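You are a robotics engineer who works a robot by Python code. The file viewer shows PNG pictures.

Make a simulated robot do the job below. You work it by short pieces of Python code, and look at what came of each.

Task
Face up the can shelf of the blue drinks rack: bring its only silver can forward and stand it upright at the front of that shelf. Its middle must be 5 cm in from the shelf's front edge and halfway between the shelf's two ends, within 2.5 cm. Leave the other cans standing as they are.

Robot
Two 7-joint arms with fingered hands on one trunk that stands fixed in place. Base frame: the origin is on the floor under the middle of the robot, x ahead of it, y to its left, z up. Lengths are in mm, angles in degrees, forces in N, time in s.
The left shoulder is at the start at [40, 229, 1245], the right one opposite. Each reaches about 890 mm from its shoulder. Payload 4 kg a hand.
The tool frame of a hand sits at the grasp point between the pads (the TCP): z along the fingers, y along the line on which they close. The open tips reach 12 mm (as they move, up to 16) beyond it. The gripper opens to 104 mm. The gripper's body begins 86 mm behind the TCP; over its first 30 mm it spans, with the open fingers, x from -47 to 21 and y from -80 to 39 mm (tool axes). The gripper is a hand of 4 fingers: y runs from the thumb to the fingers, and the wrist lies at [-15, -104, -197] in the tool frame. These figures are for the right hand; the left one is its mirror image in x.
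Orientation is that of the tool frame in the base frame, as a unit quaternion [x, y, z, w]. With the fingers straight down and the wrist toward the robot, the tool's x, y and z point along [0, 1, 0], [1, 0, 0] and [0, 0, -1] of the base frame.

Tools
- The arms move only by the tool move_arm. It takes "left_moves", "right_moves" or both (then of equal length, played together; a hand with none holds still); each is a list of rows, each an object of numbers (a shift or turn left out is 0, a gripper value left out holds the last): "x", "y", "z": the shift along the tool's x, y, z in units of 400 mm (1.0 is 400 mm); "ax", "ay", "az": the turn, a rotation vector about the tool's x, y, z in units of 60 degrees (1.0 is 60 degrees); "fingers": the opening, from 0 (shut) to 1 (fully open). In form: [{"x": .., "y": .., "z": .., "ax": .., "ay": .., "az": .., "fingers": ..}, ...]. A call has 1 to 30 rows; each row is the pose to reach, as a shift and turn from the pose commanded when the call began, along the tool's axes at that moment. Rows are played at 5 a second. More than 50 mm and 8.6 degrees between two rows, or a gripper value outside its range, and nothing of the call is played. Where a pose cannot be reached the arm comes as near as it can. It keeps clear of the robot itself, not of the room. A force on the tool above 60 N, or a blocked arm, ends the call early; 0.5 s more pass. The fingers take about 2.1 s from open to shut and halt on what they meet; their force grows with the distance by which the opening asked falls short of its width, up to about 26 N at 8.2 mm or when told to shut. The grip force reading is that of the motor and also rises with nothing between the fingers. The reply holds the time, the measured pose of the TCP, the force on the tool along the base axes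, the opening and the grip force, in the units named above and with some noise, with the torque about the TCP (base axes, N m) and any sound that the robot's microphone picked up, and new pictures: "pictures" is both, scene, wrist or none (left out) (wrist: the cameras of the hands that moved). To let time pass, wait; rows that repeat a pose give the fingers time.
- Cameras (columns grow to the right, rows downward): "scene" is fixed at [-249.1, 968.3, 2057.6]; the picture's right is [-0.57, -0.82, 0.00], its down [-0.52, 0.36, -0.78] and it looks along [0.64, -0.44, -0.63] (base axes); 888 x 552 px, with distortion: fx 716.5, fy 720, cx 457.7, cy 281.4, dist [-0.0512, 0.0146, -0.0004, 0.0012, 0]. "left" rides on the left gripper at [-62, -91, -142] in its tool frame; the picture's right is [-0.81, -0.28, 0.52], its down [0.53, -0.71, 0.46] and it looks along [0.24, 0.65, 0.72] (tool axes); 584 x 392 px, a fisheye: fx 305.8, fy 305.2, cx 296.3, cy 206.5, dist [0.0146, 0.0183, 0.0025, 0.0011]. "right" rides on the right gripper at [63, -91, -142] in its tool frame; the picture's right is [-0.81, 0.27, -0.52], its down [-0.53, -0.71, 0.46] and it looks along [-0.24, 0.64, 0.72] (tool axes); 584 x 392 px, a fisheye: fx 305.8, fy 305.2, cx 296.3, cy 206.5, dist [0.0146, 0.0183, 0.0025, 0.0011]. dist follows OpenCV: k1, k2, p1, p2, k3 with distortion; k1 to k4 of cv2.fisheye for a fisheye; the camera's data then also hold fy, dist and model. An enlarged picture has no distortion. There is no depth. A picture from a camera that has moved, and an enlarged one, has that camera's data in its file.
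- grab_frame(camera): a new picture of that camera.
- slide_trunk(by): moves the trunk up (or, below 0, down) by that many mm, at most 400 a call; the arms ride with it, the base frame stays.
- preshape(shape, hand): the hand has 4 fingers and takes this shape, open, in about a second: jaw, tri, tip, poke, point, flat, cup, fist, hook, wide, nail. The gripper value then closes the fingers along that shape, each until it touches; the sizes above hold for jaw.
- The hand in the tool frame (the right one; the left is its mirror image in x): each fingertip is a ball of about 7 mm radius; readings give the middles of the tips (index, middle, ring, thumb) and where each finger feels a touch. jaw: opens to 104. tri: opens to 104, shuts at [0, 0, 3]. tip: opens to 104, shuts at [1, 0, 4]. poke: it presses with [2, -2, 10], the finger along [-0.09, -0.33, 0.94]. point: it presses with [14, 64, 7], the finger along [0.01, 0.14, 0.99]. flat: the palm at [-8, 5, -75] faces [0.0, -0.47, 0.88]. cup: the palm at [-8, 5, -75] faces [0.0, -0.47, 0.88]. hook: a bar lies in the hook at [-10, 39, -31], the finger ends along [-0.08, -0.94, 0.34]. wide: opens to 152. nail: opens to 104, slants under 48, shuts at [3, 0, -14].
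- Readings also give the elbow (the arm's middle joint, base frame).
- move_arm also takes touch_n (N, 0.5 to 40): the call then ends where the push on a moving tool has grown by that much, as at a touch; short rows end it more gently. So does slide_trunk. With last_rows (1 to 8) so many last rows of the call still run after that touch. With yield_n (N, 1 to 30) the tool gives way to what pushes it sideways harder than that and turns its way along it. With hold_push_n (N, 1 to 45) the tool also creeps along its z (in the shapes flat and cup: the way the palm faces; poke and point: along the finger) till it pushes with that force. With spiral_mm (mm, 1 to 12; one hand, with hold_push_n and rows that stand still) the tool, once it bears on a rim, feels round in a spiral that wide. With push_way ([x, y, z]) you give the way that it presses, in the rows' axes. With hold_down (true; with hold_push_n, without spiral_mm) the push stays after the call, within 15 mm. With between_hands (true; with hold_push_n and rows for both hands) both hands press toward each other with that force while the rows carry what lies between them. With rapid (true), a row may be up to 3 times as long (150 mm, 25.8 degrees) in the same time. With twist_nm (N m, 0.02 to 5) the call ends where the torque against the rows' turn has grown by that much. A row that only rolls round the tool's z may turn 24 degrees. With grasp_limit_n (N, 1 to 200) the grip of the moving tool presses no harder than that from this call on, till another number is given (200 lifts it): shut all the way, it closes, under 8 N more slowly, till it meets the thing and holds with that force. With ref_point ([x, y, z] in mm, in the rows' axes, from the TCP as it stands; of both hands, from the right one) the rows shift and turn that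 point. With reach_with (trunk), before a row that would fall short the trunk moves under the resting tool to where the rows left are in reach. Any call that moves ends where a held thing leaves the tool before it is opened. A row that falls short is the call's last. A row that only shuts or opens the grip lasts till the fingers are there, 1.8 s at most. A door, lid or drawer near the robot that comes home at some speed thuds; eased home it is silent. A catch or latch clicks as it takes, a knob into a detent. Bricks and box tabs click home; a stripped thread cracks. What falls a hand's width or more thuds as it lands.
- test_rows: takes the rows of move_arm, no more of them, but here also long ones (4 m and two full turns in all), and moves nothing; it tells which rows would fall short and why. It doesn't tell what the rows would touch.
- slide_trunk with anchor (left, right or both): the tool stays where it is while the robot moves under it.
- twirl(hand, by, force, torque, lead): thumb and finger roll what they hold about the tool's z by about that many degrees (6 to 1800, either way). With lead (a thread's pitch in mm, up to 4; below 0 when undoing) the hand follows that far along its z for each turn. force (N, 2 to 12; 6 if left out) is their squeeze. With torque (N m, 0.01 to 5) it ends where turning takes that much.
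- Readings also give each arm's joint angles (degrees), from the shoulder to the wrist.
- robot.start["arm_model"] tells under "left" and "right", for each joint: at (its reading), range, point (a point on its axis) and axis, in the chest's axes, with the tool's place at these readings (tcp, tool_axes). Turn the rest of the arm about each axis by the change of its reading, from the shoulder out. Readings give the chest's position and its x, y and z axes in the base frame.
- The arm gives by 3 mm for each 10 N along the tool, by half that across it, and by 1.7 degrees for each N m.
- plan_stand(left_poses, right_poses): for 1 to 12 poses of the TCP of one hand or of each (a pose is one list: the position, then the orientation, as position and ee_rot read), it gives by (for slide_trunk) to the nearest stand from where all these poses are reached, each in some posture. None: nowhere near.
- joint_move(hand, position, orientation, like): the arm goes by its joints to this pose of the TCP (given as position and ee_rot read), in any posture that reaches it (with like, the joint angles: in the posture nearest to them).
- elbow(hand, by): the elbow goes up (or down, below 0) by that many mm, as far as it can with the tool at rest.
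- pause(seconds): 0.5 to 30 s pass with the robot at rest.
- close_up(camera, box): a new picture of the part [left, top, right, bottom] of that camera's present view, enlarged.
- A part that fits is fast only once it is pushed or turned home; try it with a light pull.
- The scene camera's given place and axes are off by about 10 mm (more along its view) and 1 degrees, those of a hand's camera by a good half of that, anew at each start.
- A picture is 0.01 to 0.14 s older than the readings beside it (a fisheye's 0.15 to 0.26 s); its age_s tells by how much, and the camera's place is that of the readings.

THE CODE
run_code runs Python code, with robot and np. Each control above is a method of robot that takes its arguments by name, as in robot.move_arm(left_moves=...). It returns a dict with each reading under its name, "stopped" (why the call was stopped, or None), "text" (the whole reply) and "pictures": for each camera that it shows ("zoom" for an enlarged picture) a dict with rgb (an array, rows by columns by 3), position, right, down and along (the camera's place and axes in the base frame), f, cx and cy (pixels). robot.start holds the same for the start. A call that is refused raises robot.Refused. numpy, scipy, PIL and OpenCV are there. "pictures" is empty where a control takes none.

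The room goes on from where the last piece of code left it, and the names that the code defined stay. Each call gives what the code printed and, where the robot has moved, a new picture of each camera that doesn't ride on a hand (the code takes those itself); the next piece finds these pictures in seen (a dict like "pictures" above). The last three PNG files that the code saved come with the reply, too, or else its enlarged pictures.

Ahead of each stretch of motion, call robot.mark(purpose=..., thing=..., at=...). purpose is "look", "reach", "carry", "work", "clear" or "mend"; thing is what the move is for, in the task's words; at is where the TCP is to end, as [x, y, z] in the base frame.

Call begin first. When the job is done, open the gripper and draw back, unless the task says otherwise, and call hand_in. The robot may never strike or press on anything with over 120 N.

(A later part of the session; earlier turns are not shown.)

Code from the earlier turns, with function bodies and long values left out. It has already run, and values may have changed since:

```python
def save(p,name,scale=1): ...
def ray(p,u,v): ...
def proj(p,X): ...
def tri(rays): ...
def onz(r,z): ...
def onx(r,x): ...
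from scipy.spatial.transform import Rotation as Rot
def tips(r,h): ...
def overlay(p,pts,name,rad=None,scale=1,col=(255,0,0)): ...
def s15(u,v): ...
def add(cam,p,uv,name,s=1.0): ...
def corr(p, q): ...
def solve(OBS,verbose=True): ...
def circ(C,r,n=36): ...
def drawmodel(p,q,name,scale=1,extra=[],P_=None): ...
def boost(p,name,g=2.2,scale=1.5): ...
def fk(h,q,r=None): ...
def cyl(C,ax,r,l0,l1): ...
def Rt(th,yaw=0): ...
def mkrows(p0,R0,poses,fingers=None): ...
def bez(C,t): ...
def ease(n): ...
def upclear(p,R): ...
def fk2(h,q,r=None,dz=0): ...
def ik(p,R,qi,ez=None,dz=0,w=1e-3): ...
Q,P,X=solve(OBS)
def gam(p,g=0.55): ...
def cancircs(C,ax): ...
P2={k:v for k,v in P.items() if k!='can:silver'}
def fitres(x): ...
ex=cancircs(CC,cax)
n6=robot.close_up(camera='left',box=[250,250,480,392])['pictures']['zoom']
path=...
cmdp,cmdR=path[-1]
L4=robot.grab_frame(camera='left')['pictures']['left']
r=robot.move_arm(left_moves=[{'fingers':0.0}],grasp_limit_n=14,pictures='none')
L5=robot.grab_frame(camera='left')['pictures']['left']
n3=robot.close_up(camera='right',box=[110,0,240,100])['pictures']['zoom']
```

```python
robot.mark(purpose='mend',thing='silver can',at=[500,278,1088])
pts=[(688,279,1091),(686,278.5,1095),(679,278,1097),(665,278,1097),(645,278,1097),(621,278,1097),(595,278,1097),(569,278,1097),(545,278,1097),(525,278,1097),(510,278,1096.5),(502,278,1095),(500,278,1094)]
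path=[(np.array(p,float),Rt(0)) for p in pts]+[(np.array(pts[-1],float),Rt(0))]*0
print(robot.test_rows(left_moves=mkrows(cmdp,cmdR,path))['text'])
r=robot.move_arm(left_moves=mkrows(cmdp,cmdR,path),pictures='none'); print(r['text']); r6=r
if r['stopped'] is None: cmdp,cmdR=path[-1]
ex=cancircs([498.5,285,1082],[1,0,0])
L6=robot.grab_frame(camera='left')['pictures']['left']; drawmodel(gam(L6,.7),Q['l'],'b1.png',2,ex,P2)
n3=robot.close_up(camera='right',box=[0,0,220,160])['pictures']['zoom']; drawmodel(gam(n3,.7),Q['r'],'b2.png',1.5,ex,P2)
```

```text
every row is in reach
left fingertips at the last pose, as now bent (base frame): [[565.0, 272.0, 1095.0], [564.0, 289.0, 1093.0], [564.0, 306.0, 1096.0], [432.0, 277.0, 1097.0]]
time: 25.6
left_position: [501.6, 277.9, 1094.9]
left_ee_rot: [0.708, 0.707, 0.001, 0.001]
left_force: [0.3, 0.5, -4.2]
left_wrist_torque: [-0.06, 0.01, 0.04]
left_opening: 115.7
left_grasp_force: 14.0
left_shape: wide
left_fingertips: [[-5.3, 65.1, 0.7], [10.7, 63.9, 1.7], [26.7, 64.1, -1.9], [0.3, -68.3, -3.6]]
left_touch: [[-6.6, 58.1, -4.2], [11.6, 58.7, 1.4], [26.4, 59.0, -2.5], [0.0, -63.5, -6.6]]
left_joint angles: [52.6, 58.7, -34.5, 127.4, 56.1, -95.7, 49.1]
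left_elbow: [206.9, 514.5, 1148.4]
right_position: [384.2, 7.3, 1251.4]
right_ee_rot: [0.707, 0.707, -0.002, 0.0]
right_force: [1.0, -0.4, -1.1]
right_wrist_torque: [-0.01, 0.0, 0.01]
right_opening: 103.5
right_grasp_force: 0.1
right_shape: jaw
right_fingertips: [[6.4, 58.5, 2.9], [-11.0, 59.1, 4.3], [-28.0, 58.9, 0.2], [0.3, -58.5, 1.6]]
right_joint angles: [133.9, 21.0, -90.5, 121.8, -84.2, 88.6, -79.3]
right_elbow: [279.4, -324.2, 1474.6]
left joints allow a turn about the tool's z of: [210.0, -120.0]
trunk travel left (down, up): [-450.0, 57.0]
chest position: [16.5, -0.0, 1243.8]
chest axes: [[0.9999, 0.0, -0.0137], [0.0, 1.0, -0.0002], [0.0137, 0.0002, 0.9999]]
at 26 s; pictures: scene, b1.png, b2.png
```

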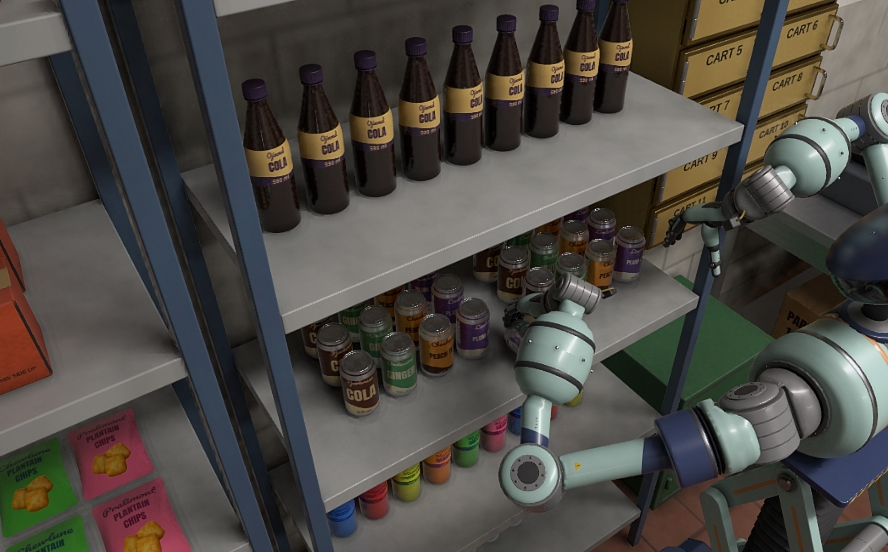

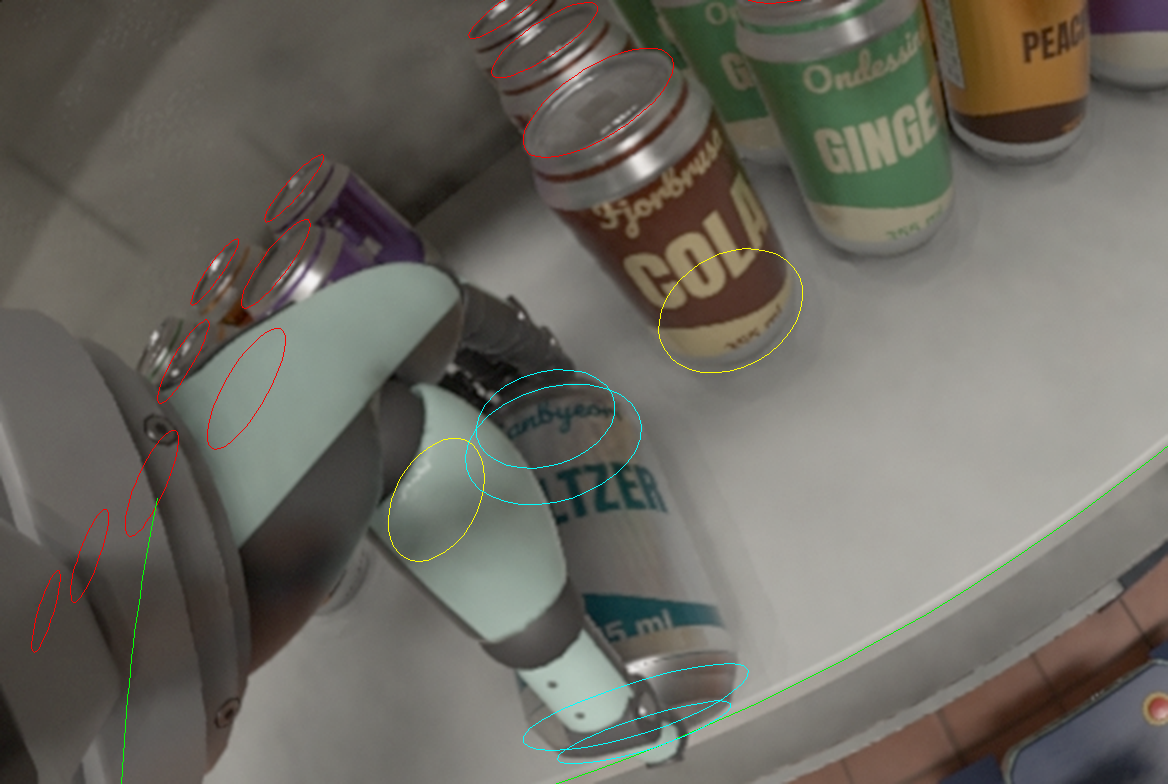

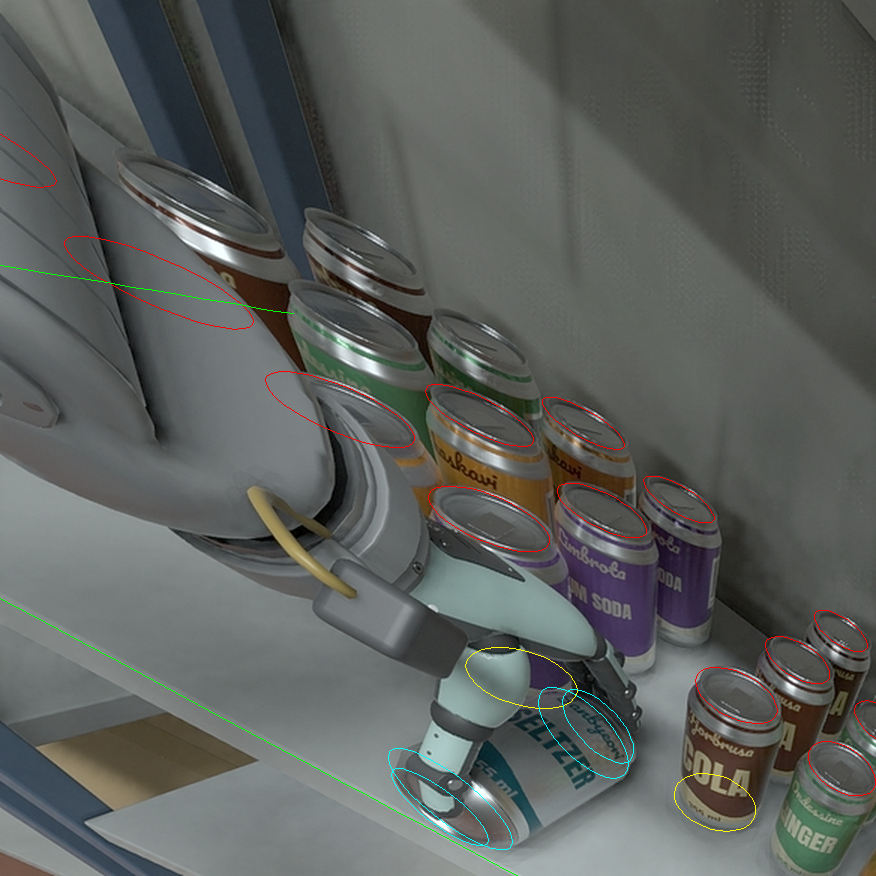

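```python
RL=Rt(0,-90)
def RU(a,yaw=0): return Rot.from_euler('z',yaw,degrees=True).as_matrix()@Rot.from_euler('y',-a,degrees=True).as_matrix()@RL
q=np.array(r6['left_joint angles'])
seq=[(np.array([490,283,1135.]),Rt(0,y)) for y in (-10,-30,-50,-70,-90)]+[(np.array([491,286,1071.]),RL),(np.array([488,286,1125.]),RL)]+[(np.array([488,286+32*(a/90)**2,1125.]),RU(a)) for a in (15,30,45,60,75,90)]+[(np.array([495,318,1096.]),RU(90)),(np.array([400,318,1110.]),RU(90))]
for ez in (1150,1230):
  qq=q.copy()
  for p,R in seq:
    qq,er=ik(p,R,qq,ez); pts=fk2('left',qq)[0]; print(p,qq,round(er,1),'elbow',pts[3],'wrist',pts[5])
  print()
t=robot.test_rows(left_moves=mkrows(cmdp,cmdR,seq)); print(t['text'])
```

```text
[ 490.  283. 1135.] [ 53.2  58.7 -26.2 125.9  65.4 -97.1  37.1] 0.0 elbow [ 224.3  515.5 1150. ] wrist [ 389.8  315.9 1332.3]
[ 490.  283. 1135.] [ 51.   60.3 -23.3 120.6  77.1 -89.9  15.1] 0.0 elbow [ 214.   521.3 1150. ] wrist [ 407.1  348.2 1332.2]
[ 490.  283. 1135.] [ 52.1  59.3 -23.6 113.4  88.9 -89.3  -7.4] 0.0 elbow [ 219.7  518.2 1150. ] wrist [ 434.4  372.6 1332.2]
[ 490.  283. 1135.] [ 55.6  56.1 -25.8 105.3  98.4 -94.7 -28.1] 0.0 elbow [ 238.6  506.7 1150. ] wrist [ 468.4  386.3 1332.2]
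[ 490.  283. 1135.] [  59.7   51.1  -28.    96.9  104.4 -104.4  -46.1] 0.0 elbow [ 265.5  487.1 1150. ] wrist [ 505.   387.5 1332.2]
[ 491.  286. 1071.] [ 56.2  57.3 -37.8  98.3 105.8 -92.8 -53.2] 0.0 elbow [ 236.4  508.1 1150. ] wrist [ 506.   390.5 1268.2]
[ 488.  286. 1125.] [  58.7   52.8  -29.3   97.6  105.  -102.4  -47.4] 0.0 elbow [ 257.6  493.4 1150. ] wrist [ 503.   390.5 1322.2]
[ 488.   286.9 1125. ] [ 51.6  60.  -24.8 109.  101.9 -89.7 -53.3] 0.0 elbow [ 216.4  520.  1150. ] wrist [ 451.4  391.4 1319.4]
[ 488.   289.6 1125. ] [ 38.7  66.9 -15.9 119.1  98.1 -75.2 -59.9] 0.0 elbow [ 167.5  541.8 1150. ] wrist [ 402.4  394.  1303.3]
[ 488.  294. 1125.] [ 16.   71.9   1.  127.3  93.5 -58.7 -67.7] 0.0 elbow [ 114.   555.8 1150. ] wrist [ 359.2  398.5 1275. ]
[ 488.   300.2 1125. ] [-13.   72.9  21.9 132.8  89.  -40.4 -77.6] 0.0 elbow [  62.7  560.7 1150. ] wrist [ 324.7  404.7 1236.5]
[ 488.   308.2 1125. ] [-33.6  70.9  32.6 134.8  89.7 -21.1 -94.1] 0.0 elbow [  23.2  559.  1150. ] wrist [ 301.4  412.7 1190.5]
[ 488.  318. 1125.] [ -41.2   68.9   30.5  132.7  151.6   -7.2 -172. ] 0.1 elbow [   2.9  555.  1145.4] wrist [ 290.8  422.4 1140. ]
[ 495.  318. 1096.] [ -33.4   65.7   20.7  129.7  146.8   -9.  -172. ] 0.9 elbow [   6.3  546.6 1119.6] wrist [ 297.8  422.2 1112.1]
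[ 400.  318. 1110.] [ -59.3   52.2   44.4  142.6  145.   -15.5 -172. ] 0.6 elbow [-100.8  513.3 1128.9] wrist [ 202.8  422.3 1125.7]

[ 490.  283. 1135.] [ 78.3  70.7 -58.8 125.9  72.6 -81.2  43.2] 0.0 elbow [ 195.6  544.5 1230. ] wrist [ 389.8  315.9 1332.3]
[ 490.  283. 1135.] [ 77.1  72.6 -58.  120.6  85.1 -73.   17.7] 0.0 elbow [ 184.4  549.2 1230. ] wrist [ 407.1  348.2 1332.2]
[ 490.  283. 1135.] [ 77.9  71.7 -59.3 113.4  99.2 -71.9  -8.7] 0.0 elbow [ 190.1  546.9 1230. ] wrist [ 434.4  372.6 1332.2]
[ 490.  283. 1135.] [ 79.9  68.2 -61.5 105.3 111.  -77.5 -32.6] 0.0 elbow [ 209.5  538.  1230. ] wrist [ 468.4  386.3 1332.2]
[ 490.  283. 1135.] [ 81.8  63.  -63.3  96.9 118.6 -87.4 -52.8] 0.0 elbow [ 237.2  522.8 1230. ] wrist [ 505.   387.5 1332.2]
[ 491.  286. 1071.] [ 83.4  65.9 -76.4  98.3 119.5 -77.5 -59.6] 0.0 elbow [ 224.1  530.4 1230. ] wrist [ 506.   390.5 1268.2]
[ 488.  286. 1125.] [ 81.8  64.1 -65.1  97.6 118.9 -85.9 -54.1] 0.0 elbow [ 231.7  526.1 1230. ] wrist [ 503.   390.5 1322.2]
[ 488.   286.9 1125. ] [ 78.5  71.8 -62.4 109.  113.7 -73.4 -58.6] 0.0 elbow [ 190.1  546.9 1230. ] wrist [ 451.4  391.4 1319.3]
[ 488.   289.6 1125. ] [ 70.5  79.7 -57.  119.1 108.  -59.1 -64. ] 0.0 elbow [ 144.   562.4 1230. ] wrist [ 402.4  394.  1303.3]
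[ 488.  294. 1125.] [ 29.8  86.5 -21.3 127.3 101.7 -43.  -70.4] 0.0 elbow [  97.2  571.2 1230. ] wrist [ 359.2  398.5 1275. ]
[ 488.   300.2 1125. ] [ 116.    95.6 -115.4  132.8   95.2  -25.1  -78.6] 0.0 elbow [  56.6  573.6 1230. ] wrist [ 324.7  404.7 1236.5]
[ 488.   308.2 1125. ] [ 100.    99.4 -109.6  134.7  100.    -5.9  -99.7] 0.0 elbow [  30.6  572.6 1230. ] wrist [ 301.4  412.7 1190.5]
[ 488.  318. 1125.] [  94.2   99.8 -114.7  132.7   67.4   15.2  -82.9] 0.0 elbow [  26.4  572.3 1230. ] wrist [ 290.8  422.5 1140. ]
[ 495.  318. 1096.] [  91.9   96.3 -118.2  129.6   70.7   20.4  -88.9] 0.0 elbow [  45.8  573.4 1230. ] wrist [ 297.8  422.5 1110.9]
[ 400.  318. 1110.] [  90.7  115.5 -119.   142.5   45.7   18.3  -70.5] 0.0 elbow [ -67.5  550.5 1230. ] wrist [ 202.8  422.5 1125. ]

every row is in reach
left fingertips at the last pose, as now bent (base frame): [[400.0, 253.0, 1104.0], [402.0, 254.0, 1121.0], [398.0, 254.0, 1137.0], [397.0, 386.0, 1110.0]]
at 26 s; pictures: scene
```

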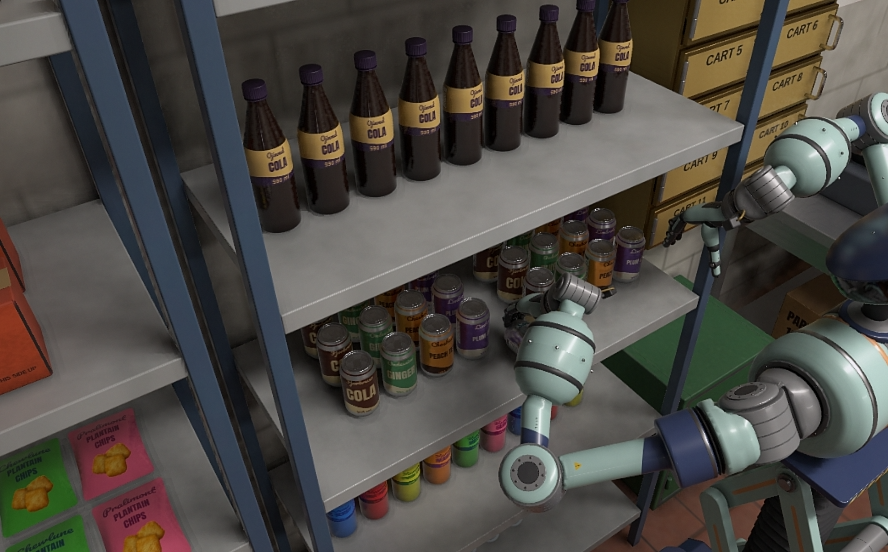

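```python
robot.mark(purpose='mend',thing='silver can',at=[500,278,1088])
path=[(np.array([500,278,z],float),Rt(0)) for z in (1092,1090,1088,1086.5,1085,1083.5,1082)]
r=robot.move_arm(left_moves=mkrows(cmdp,cmdR,path),touch_n=3,pictures='none'); print(r['text']); r7=r
```

```text
time: 27.0
left_position: [499.8, 277.4, 1091.0]
left_ee_rot: [0.708, 0.707, 0.001, 0.001]
left_force: [-0.3, 0.6, -2.9]
left_wrist_torque: [-0.05, 0.01, 0.0]
left_opening: 115.0
left_grasp_force: 13.7
left_shape: wide
left_fingertips: [[-6.2, 63.5, 0.6], [10.7, 63.9, 1.7], [26.7, 64.1, -1.9], [0.6, -68.5, -2.8]]
left_touch: [[-6.2, 59.6, -4.4], [11.5, 59.4, 1.9], [27.1, 59.4, -3.7], [0.0, -63.3, -6.1]]
left_joint angles: [51.9, 58.9, -34.5, 127.5, 55.7, -95.1, 49.1]
left_elbow: [205.4, 517.2, 1144.2]
right_position: [384.7, 5.3, 1250.5]
right_ee_rot: [0.707, 0.707, -0.002, 0.0]
right_force: [-0.3, 0.3, 0.2]
right_wrist_torque: [0.02, -0.01, -0.03]
right_opening: 103.5
right_grasp_force: 0.1
right_shape: jaw
right_fingertips: [[6.4, 58.5, 2.9], [-11.0, 59.1, 4.3], [-28.0, 58.9, 0.2], [0.3, -58.5, 1.6]]
right_joint angles: [133.8, 21.2, -90.6, 122.1, -84.4, 88.5, -79.3]
right_elbow: [283.0, -325.0, 1472.5]
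left joints allow a turn about the tool's z of: [210.0, -120.0]
trunk travel left (down, up): [-449.0, 58.0]
chest position: [16.5, -0.1, 1243.8]
chest axes: [[0.9999, 0.0, -0.0137], [0.0, 1.0, -0.0002], [0.0137, 0.0002, 0.9999]]
stopped in row 4 (left hand): the force on the tool changed by as much as was asked; the commanded pose now lies on the row's line, as far along as the tool got
at 27 s; pictures: scene
```

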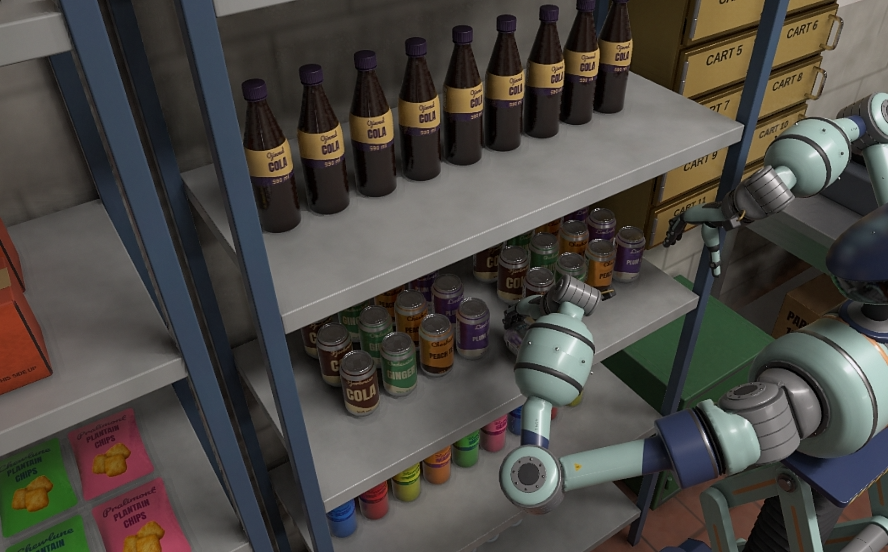

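```python
cmdp=np.array([500,278,1090.5]); cmdR=Rt(0)
path=[(np.array([500,278,1089.]),Rt(0))]*4
r=robot.move_arm(left_moves=mkrows(cmdp,cmdR,path,[0.0,0.78,0.84,0.9]),pictures='none'); print(r['text']); r8=r
cmdp,cmdR=path[-1]
ex=cancircs([498,285,1077],[1,0,0])
L8=robot.grab_frame(camera='left')['pictures']['left']; drawmodel(gam(L8,.7),Q['l'],'b1.png',2,ex,P2)
n3=robot.close_up(camera='right',box=[60,40,220,180])['pictures']['zoom']; drawmodel(gam(n3,.7),Q['r'],'b2.png',1.5,ex,P2)
```

```text
time: 28.7
left_position: [501.2, 277.4, 1088.6]
left_ee_rot: [0.708, 0.707, 0.001, 0.0]
left_force: [-0.9, 0.6, 0.3]
left_mean force: [0.21, 0.18, 0.6]
left_wrist_torque: [0.01, -0.02, 0.02]
left_opening: 138.2
left_grasp_force: 0.1
left_shape: wide
left_fingertips: [[-7.7, 74.7, -7.1], [11.6, 74.7, -6.0], [28.3, 76.2, -9.8], [0.2, -76.5, -9.0]]
left_joint angles: [51.7, 59.0, -34.6, 127.6, 55.5, -94.9, 49.1]
left_elbow: [204.5, 514.6, 1141.7]
right_position: [384.4, 5.8, 1250.8]
right_ee_rot: [0.707, 0.707, -0.002, 0.0]
right_force: [0.5, 0.7, 0.5]
right_mean force: [-0.12, -0.06, 0.02]
right_wrist_torque: [-0.03, 0.02, -0.03]
right_opening: 103.5
right_grasp_force: 0.0
right_shape: jaw
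right_fingertips: [[6.4, 58.5, 2.9], [-11.0, 59.1, 4.3], [-28.0, 58.9, 0.2], [0.3, -58.5, 1.6]]
right_joint angles: [133.8, 21.0, -90.5, 121.9, -84.4, 88.6, -79.3]
right_elbow: [280.4, -323.8, 1475.7]
left joints allow a turn about the tool's z of: [210.0, -120.0]
trunk travel left (down, up): [-449.0, 58.0]
chest position: [16.2, -0.3, 1243.8]
chest axes: [[0.9999, 0.0, -0.0134], [0.0, 1.0, 0.0], [0.0134, 0.0, 0.9999]]
at 29 s; pictures: scene, b1.png, b2.png
```

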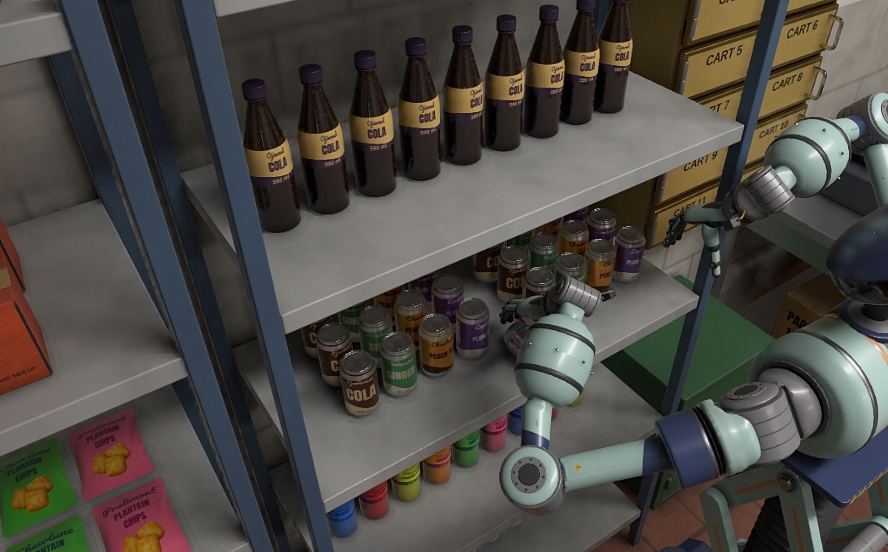

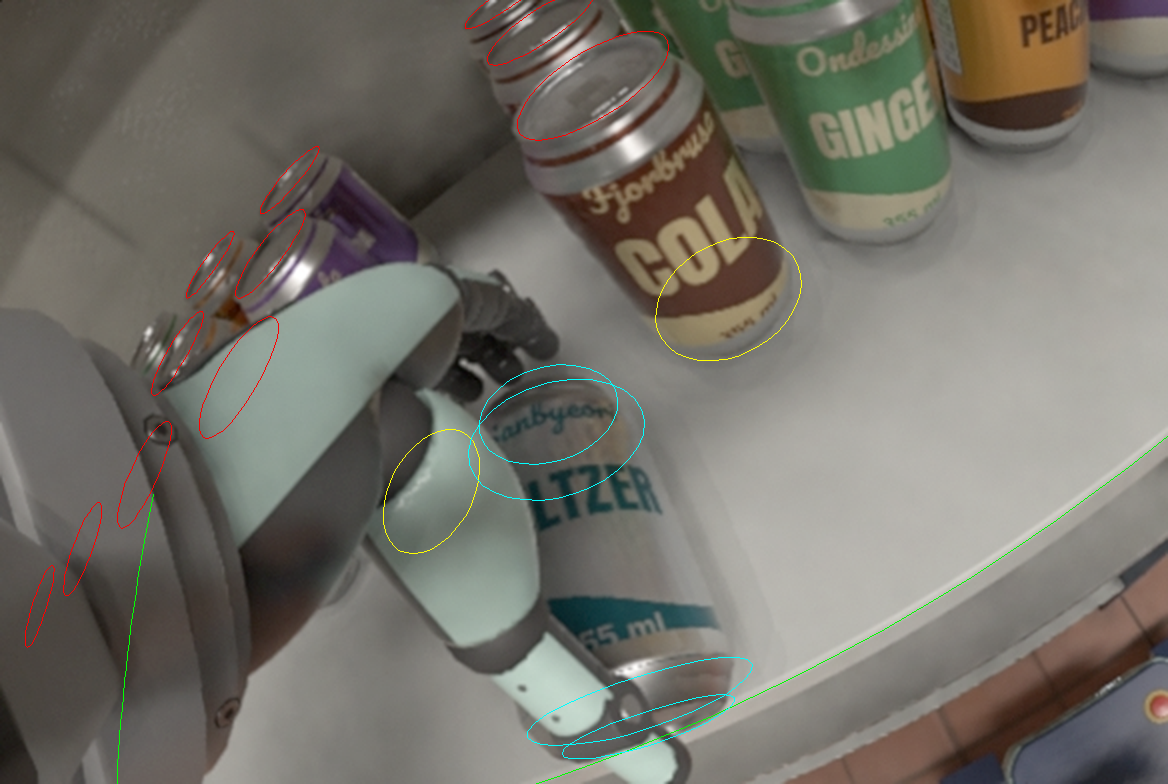

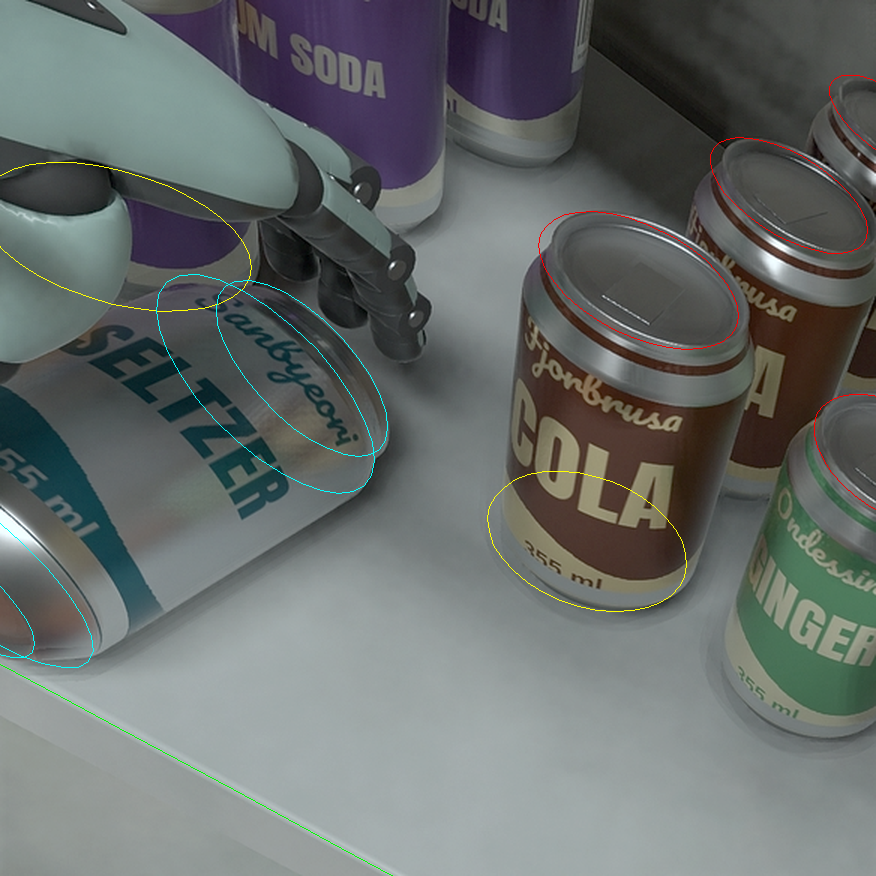

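```python
Lx=robot.grab_frame(camera='left')['pictures']['left']
print('change since last picture',np.abs(Lx['rgb'].astype(float)-L8['rgb'])[200:360,260:370].mean())
robot.mark(purpose='mend',thing='silver can',at=[491,288,1072])
W=[((500,278,1096),0,.9),((500,279,1108),0,.9),((498,280,1121),-3,.88),((494,281,1131),-9,.8),((489,282,1136),-17,.72),((485,283,1138),-25,.68),((483,284,1138),-33,.68),((483,285,1138),-41,.68),((483,286,1138),-49,.68),((484,286.5,1138),-57,.68),((486,287,1138),-65,.68),((488,287.5,1137),-73,.68),((490,288,1135),-81,.68),((491,288,1131),-87,.68),((491,288,1127),-90,.68)]
path=[(np.array(p,float),Rt(0,y)) for p,y,f in W]
rows=mkrows(cmdp,cmdR,path,[w[2] for w in W])
t=robot.test_rows(left_moves=rows); print(t['text'])
if 'every row is in reach' in t['text']:
    r=robot.move_arm(left_moves=rows,pictures='none'); print(r['text']); r9=r
    if r['stopped'] is None: cmdp,cmdR=path[-1]
    ex=cancircs([498.5,288,1076],[1,0,0])
    L9=robot.grab_frame(camera='left')['pictures']['left']; drawmodel(gam(L9,.7),Q['l'],'b1.png',2,ex,P2)
    n3=robot.close_up(camera='right',box=[10,20,220,180])['pictures']['zoom']; drawmodel(gam(n3,.7),Q['r'],'b2.png',1.5,ex,P2)
```

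```text
change since last picture 3.3771969696969695
every row is in reach
left fingertips at the last pose, as now bent (base frame): [[484.0, 213.0, 1134.0], [502.0, 213.0, 1133.0], [519.0, 212.0, 1137.0], [491.0, 364.0, 1136.0]]
time: 32.1
left_position: [492.2, 288.2, 1126.3]
left_ee_rot: [1.0, -0.002, -0.002, 0.0]
left_force: [0.0, 0.0, -0.6]
left_wrist_torque: [0.0, 0.01, 0.03]
left_opening: 99.9
left_grasp_force: 0.1
left_shape: wide
left_fingertips: [[-5.7, 58.0, 3.4], [10.4, 59.4, 3.8], [28.2, 58.4, -1.0], [0.1, -58.9, 0.3]]
left_joint angles: [59.4, 52.4, -29.6, 96.3, 105.0, -103.1, -47.9]
left_elbow: [242.9, 493.8, 1154.1]
right_position: [384.1, 6.2, 1251.0]
right_ee_rot: [0.707, 0.707, -0.002, 0.0]
right_force: [0.5, -0.9, -0.3]
right_wrist_torque: [0.01, 0.0, 0.01]
right_opening: 103.5
right_grasp_force: 0.0
right_shape: jaw
right_fingertips: [[6.4, 58.5, 2.9], [-11.0, 59.1, 4.3], [-28.0, 58.9, 0.2], [0.3, -58.5, 1.6]]
right_joint angles: [133.7, 21.0, -90.6, 122.1, -84.5, 88.5, -79.1]
right_elbow: [281.2, -324.4, 1474.6]
left joints allow a turn about the tool's z of: [120.0, -230.0]
trunk travel left (down, up): [-449.0, 58.0]
chest position: [16.7, 1.0, 1245.8]
chest axes: [[0.9999, 0.0, -0.0134], [0.0, 1.0, -0.0001], [0.0134, 0.0001, 0.9999]]
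at 32 s; pictures: scene, b1.png, b2.png
```

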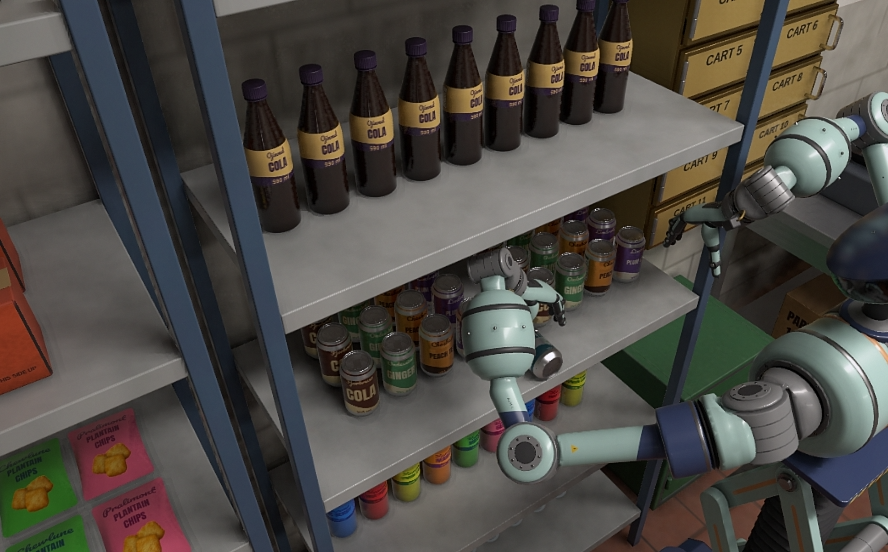

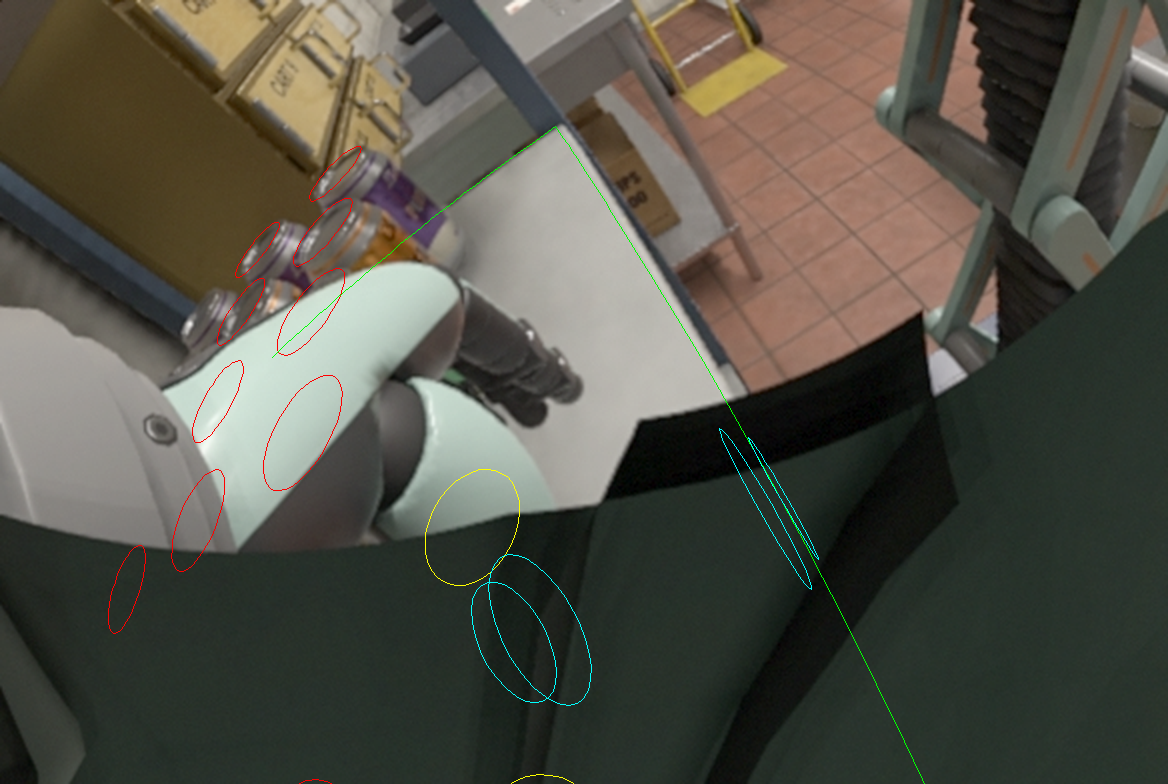

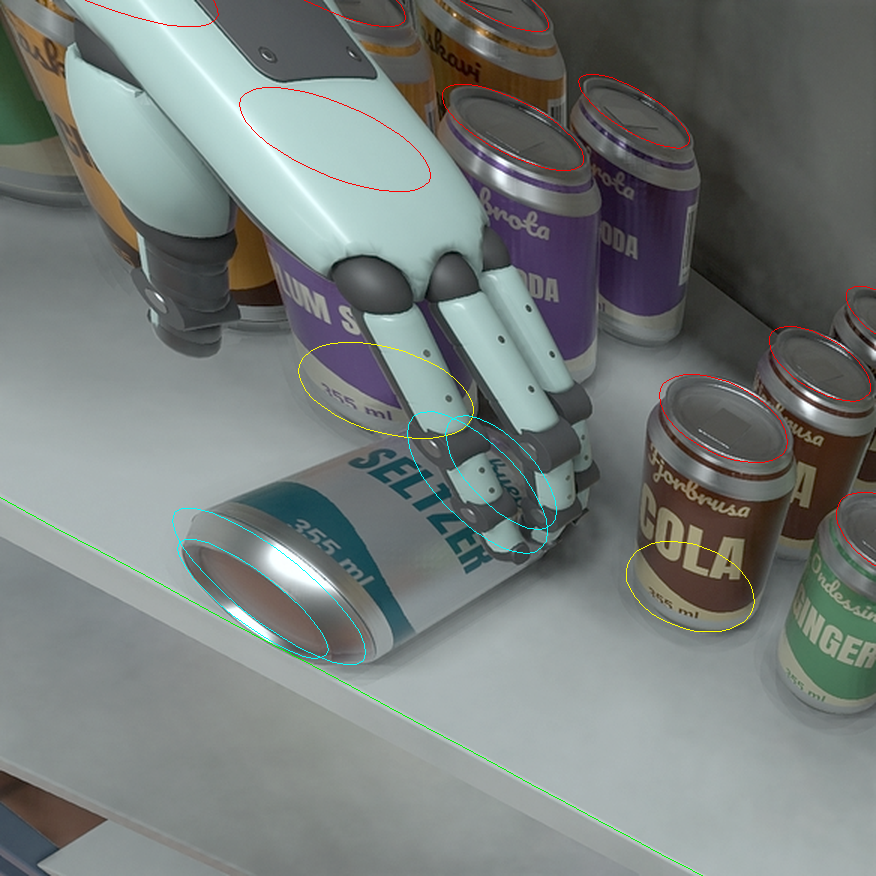

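```python
W=[((491,287.5,1120),.68),((491,287.5,1107),.68),((491,287.5,1093),.67),((491,287.5,1081),.65),((491,287.5,1073),.62),((491,287.5,1070),.58),((491,287.5,1070),0.0)]
path=[(np.array(p,float),RL) for p,f in W]
r=robot.move_arm(left_moves=mkrows(cmdp,cmdR,path,[w[1] for w in W]),grasp_limit_n=20,pictures='none'); print(r['text']); r10=r
if r['stopped'] is None: cmdp,cmdR=path[-1]
n3=robot.close_up(camera='right',box=[10,20,220,180])['pictures']['zoom']; drawmodel(gam(n3,.7),Q['r'],'b2.png',1.5,ex,P2)
n4=robot.close_up(camera='scene',box=[460,280,620,400])['pictures']['zoom']; drawmodel(gam(n4,.8),Q['s'],'b3.png',1,ex,P2)
```

```text
time: 35.5
left_position: [490.9, 287.7, 1070.5]
left_ee_rot: [1.0, -0.001, -0.002, 0.0]
left_force: [-1.0, 0.0, 1.3]
left_wrist_torque: [0.02, -0.02, -0.01]
left_opening: 59.8
left_grasp_force: 20.2
left_shape: wide
left_fingertips: [[-5.3, 33.3, 4.0], [10.7, 33.8, 3.9], [28.3, 35.5, -0.2], [-0.1, -41.1, 3.1]]
left_touch: [[-6.2, 28.9, 1.7], [10.6, 29.3, 1.8], [28.4, 29.5, -0.1], [0.7, -35.9, 3.2]]
left_joint angles: [53.1, 54.2, -31.5, 97.8, 103.0, -97.0, -52.2]
left_elbow: [227.9, 501.4, 1134.7]
right_position: [384.4, 6.1, 1251.0]
right_ee_rot: [0.707, 0.707, -0.002, 0.0]
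right_force: [-0.7, 0.1, 0.2]
right_wrist_torque: [-0.02, 0.0, 0.04]
right_opening: 103.5
right_grasp_force: 0.1
right_shape: jaw
right_fingertips: [[6.4, 58.5, 2.9], [-11.0, 59.1, 4.3], [-28.0, 58.9, 0.2], [0.3, -58.5, 1.6]]
right_joint angles: [133.9, 21.1, -90.5, 121.8, -84.3, 88.6, -79.4]
right_elbow: [279.6, -321.2, 1476.5]
left joints allow a turn about the tool's z of: [120.0, -210.0]
trunk travel left (down, up): [-449.0, 58.0]
chest position: [17.6, 0.6, 1242.9]
chest axes: [[0.9999, 0.0, -0.0136], [0.0, 1.0, -0.0001], [0.0136, 0.0001, 0.9999]]
at 35 s; pictures: scene, b2.png, b3.png
```

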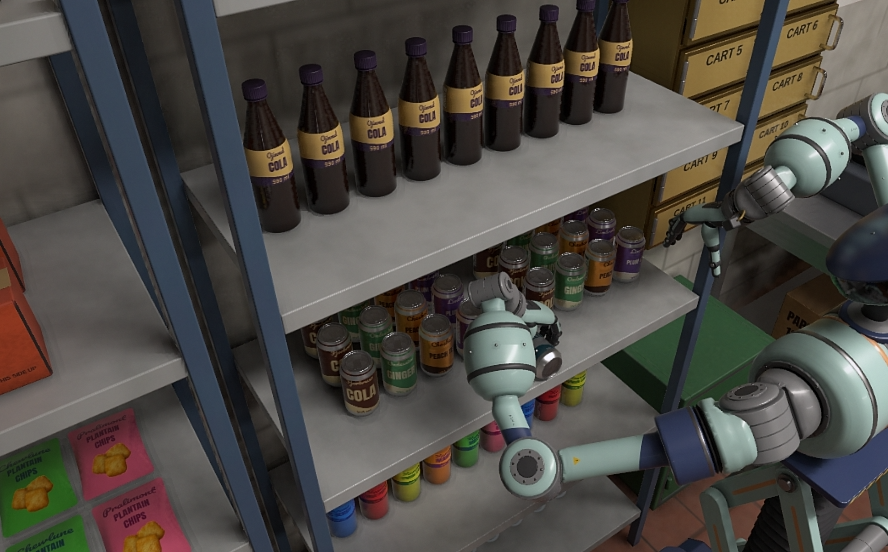

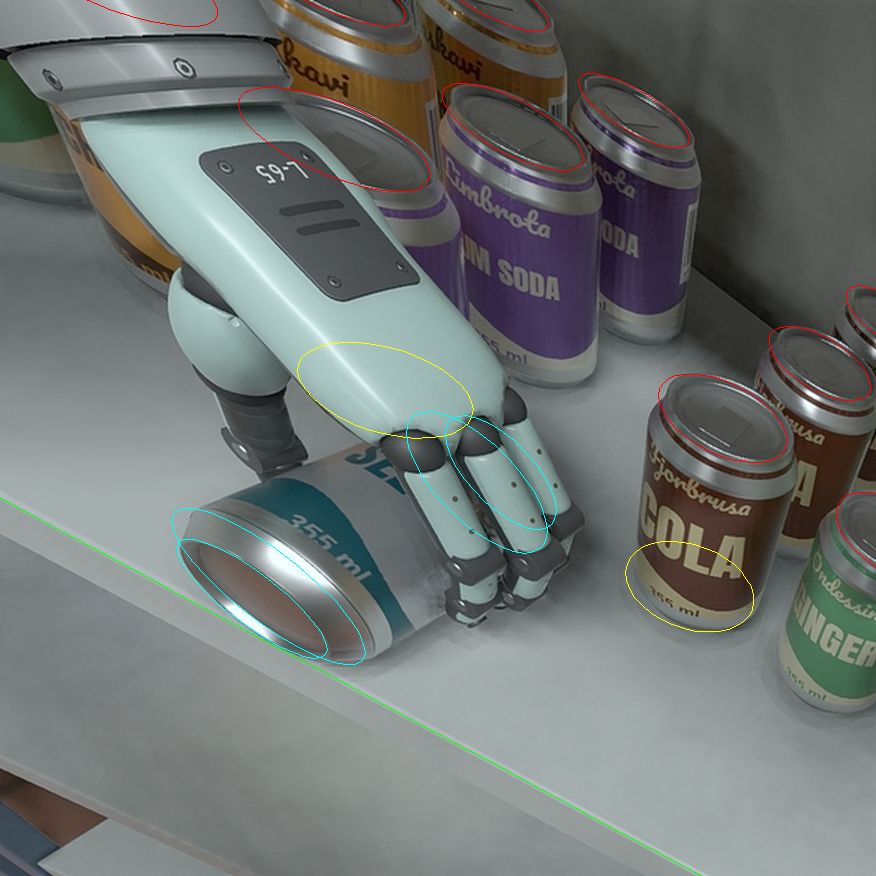

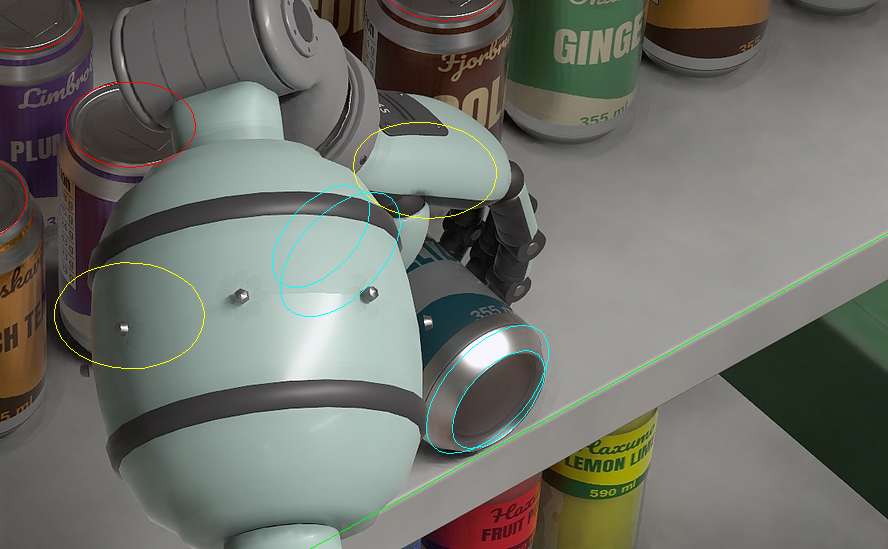

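```python
ct=np.array([7.5,-3.3,-5.5]); TG=np.array([491.4,317.8,1104.])
def upright(yawf):
    C0=cmdp+cmdR@ct; out=[]
    out.append((C0+[0,0,5],0,0)); out.append((C0+[-0.5,0,14],1.5,0))
    A=[6,13,21,29,37,45,53,61,69,77,84,88.5,90]
    for a_ in A:
        s=a_/90; ss=3*s*s-2*s**3; ar=np.radians(a_)
        cl_=16 if a_<70 else 16-(a_-70)/20*9
        out.append((np.array([C0[0]+(TG[0]-C0[0])*min(1,s*2.5),C0[1]+(TG[1]-C0[1])*ss,1043+61*np.sin(ar)+33*np.cos(ar)+cl_]),a_,yawf*ss))
    return [(C-RU(a_,y)@ct,RU(a_,y)) for C,a_,y in out]
for yawf in (0,-12,12):
    path=upright(yawf); qq=np.array(r10['left_joint angles']); print('yaw',yawf)
    for i,(p,R) in enumerate(path):
        qq,er=ik(p,R,qq,None,w=1e-2)
        if i%3==2: print(p,qq,round(er,1),fk2('left',qq)[0][3])
    print(robot.test_rows(left_moves=mkrows(cmdp,cmdR,path))['text'])
```

```text
yaw 0
[ 490.4  287.8 1091.9] [ 52.2  56.8 -28.8 102.6 102.5 -93.9 -52.8] 0.0 [ 230.5  508.2 1139.8]
[ 488.9  294.1 1109. ] [ 36.5  67.7 -16.4 118.3  98.3 -73.7 -61.6] 0.0 [ 161.6  543.5 1148.8]
[ 491.3  304.6 1118.3] [  3.6  65.   13.3 129.3  88.7 -57.1 -75.1] 0.0 [  93.2  543.3 1107. ]
[ 495.1  313.  1114.2] [ -10.8   47.3   23.7  132.8   84.7  -45.4 -102.7] 0.0 [  38.9  489.5 1018.9]
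[ 496.9  314.5 1103.5] [ -13.5   36.5   23.6  130.3   92.6  -40.3 -128.3] 0.0 [ 17.4 442.7 976.2]
every row is in reach
left fingertips at the last pose, as now bent (base frame): [[501.0, 281.0, 1097.0], [501.0, 280.0, 1114.0], [497.0, 279.0, 1131.0], [500.0, 355.0, 1103.0]]
yaw -12
[ 490.4  287.9 1091.9] [ 52.2  56.7 -28.8 102.6 102.5 -94.  -53. ] 0.0 [ 230.7  508.1 1139.8]
[ 488.7  294.3 1109. ] [ 36.9  66.9 -16.2 116.9 100.2 -75.4 -65.2] 0.0 [ 164.9  541.5 1146.2]
[ 490.8  304.6 1118.3] [  6.4  63.4  12.6 124.7  97.9 -61.7 -86.7] 0.0 [ 100.9  539.  1099.7]
[ 494.4  312.3 1114.2] [  -4.7   44.5   24.7  124.9  101.   -57.9 -118.6] 0.0 [  61.6  478.6 1006.2]
[ 496.1  313.4 1103.5] [  -6.1   33.3   26.4  122.   106.2  -58.2 -139.3] 0.0 [ 50.1 428.7 962.9]
every row is in reach
left fingertips at the last pose, as now bent (base frame): [[493.0, 280.0, 1097.0], [493.0, 279.0, 1114.0], [489.0, 279.0, 1131.0], [508.0, 353.0, 1103.0]]
yaw 12
[ 490.4  287.8 1091.9] [ 52.1  56.8 -28.8 102.7 102.4 -93.8 -52.7] 0.0 [ 230.3  508.3 1139.9]
[ 489.1  293.9 1109. ] [ 36.2  68.4 -16.6 119.7  96.2 -72.2 -58. ] 0.0 [ 158.9  545.2 1151.5]
[ 491.7  304.6 1118.3] [  2.5  67.2  12.1 133.5  77.7 -54.2 -61.4] 0.0 [  90.3  548.1 1117.6]
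[ 495.6  313.8 1114.2] [-13.3  50.5  19.6 139.5  57.1 -39.4 -76. ] 0.0 [  33.   500.4 1032.7]
[ 497.5  315.7 1103.5] [-20.   46.3  16.5 137.2  52.8 -21.9 -89.1] 0.0 [   1.8  483.  1017.4]
every row is in reach
left fingertips at the last pose, as now bent (base frame): [[508.0, 284.0, 1097.0], [508.0, 283.0, 1114.0], [505.0, 281.0, 1131.0], [492.0, 356.0, 1103.0]]
at 35 s; pictures: scene
```

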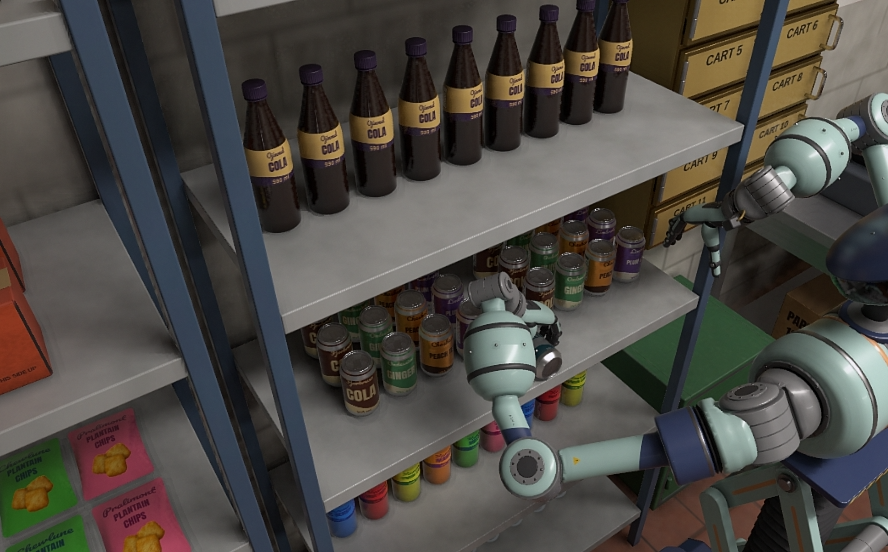

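```python
path=upright(0)
robot.mark(purpose='carry',thing='silver can',at=[497,314.5,1096.5])
r=robot.move_arm(left_moves=mkrows(cmdp,cmdR,path),pictures='none'); print(r['text']); r11=r
if r['stopped'] is None: cmdp,cmdR=path[-1]
hp=np.array(r['left_position']); hR=Rot.from_quat(r['left_ee_rot']).as_matrix()
ex=cancircs(hp+hR@ct,hR[:,0]); print(hp+hR@ct,np.round(hR[:,0]*1000))
L11=robot.grab_frame(camera='left')['pictures']['left']; drawmodel(gam(L11,.8),Q['l'],'b1.png',2,ex,P2)
n3=robot.close_up(camera='right',box=[0,10,190,150])['pictures']['zoom']; drawmodel(gam(n3,.7),Q['r'],'b2.png',1.5,ex,P2)
n4=robot.close_up(camera='scene',box=[460,280,620,400])['pictures']['zoom']; drawmodel(gam(n4,.8),Q['s'],'b3.png',1,ex,P2)
```

```text
time: 39.4
left_position: [498.2, 314.5, 1103.6]
left_ee_rot: [0.71, 0.0, 0.705, -0.001]
left_force: [0.8, 0.1, -4.3]
left_wrist_torque: [-0.03, 0.02, 0.02]
left_opening: 56.8
left_grasp_force: 20.0
left_shape: wide
left_fingertips: [[-7.0, 32.1, 4.0], [10.7, 32.4, 4.0], [27.3, 32.0, -0.4], [-0.9, -41.1, 3.0]]
left_touch: [[-6.9, 27.7, 2.5], [10.3, 27.8, 2.8], [27.3, 27.9, -0.6], [-0.6, -37.0, 3.3]]
left_joint angles: [-16.9, 43.7, 21.7, 130.5, 95.5, -32.4, -127.9]
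left_elbow: [-2.0, 474.3, 1007.8]
right_position: [384.6, 6.3, 1250.9]
right_ee_rot: [0.707, 0.707, -0.002, 0.0]
right_force: [0.8, 0.6, -0.9]
right_wrist_torque: [-0.02, 0.06, -0.01]
right_opening: 103.5
right_grasp_force: 0.0
right_shape: jaw
right_fingertips: [[6.4, 58.5, 2.9], [-11.0, 59.1, 4.3], [-28.0, 58.9, 0.2], [0.3, -58.5, 1.6]]
right_joint angles: [133.7, 21.0, -90.6, 122.0, -84.4, 88.5, -79.3]
right_elbow: [279.6, -321.2, 1476.5]
left joints allow a turn about the tool's z of: [180.0, -120.0]
trunk travel left (down, up): [-449.0, 58.0]
chest position: [15.8, -0.4, 1244.6]
chest axes: [[0.9999, 0.0, -0.0136], [0.0, 1.0, -0.0002], [0.0136, 0.0002, 0.9999]]
[ 492.7  317.8 1111.1] [   7.   -1. 1000.]
at 39 s; pictures: scene, b1.png, b2.png, b3.png
```

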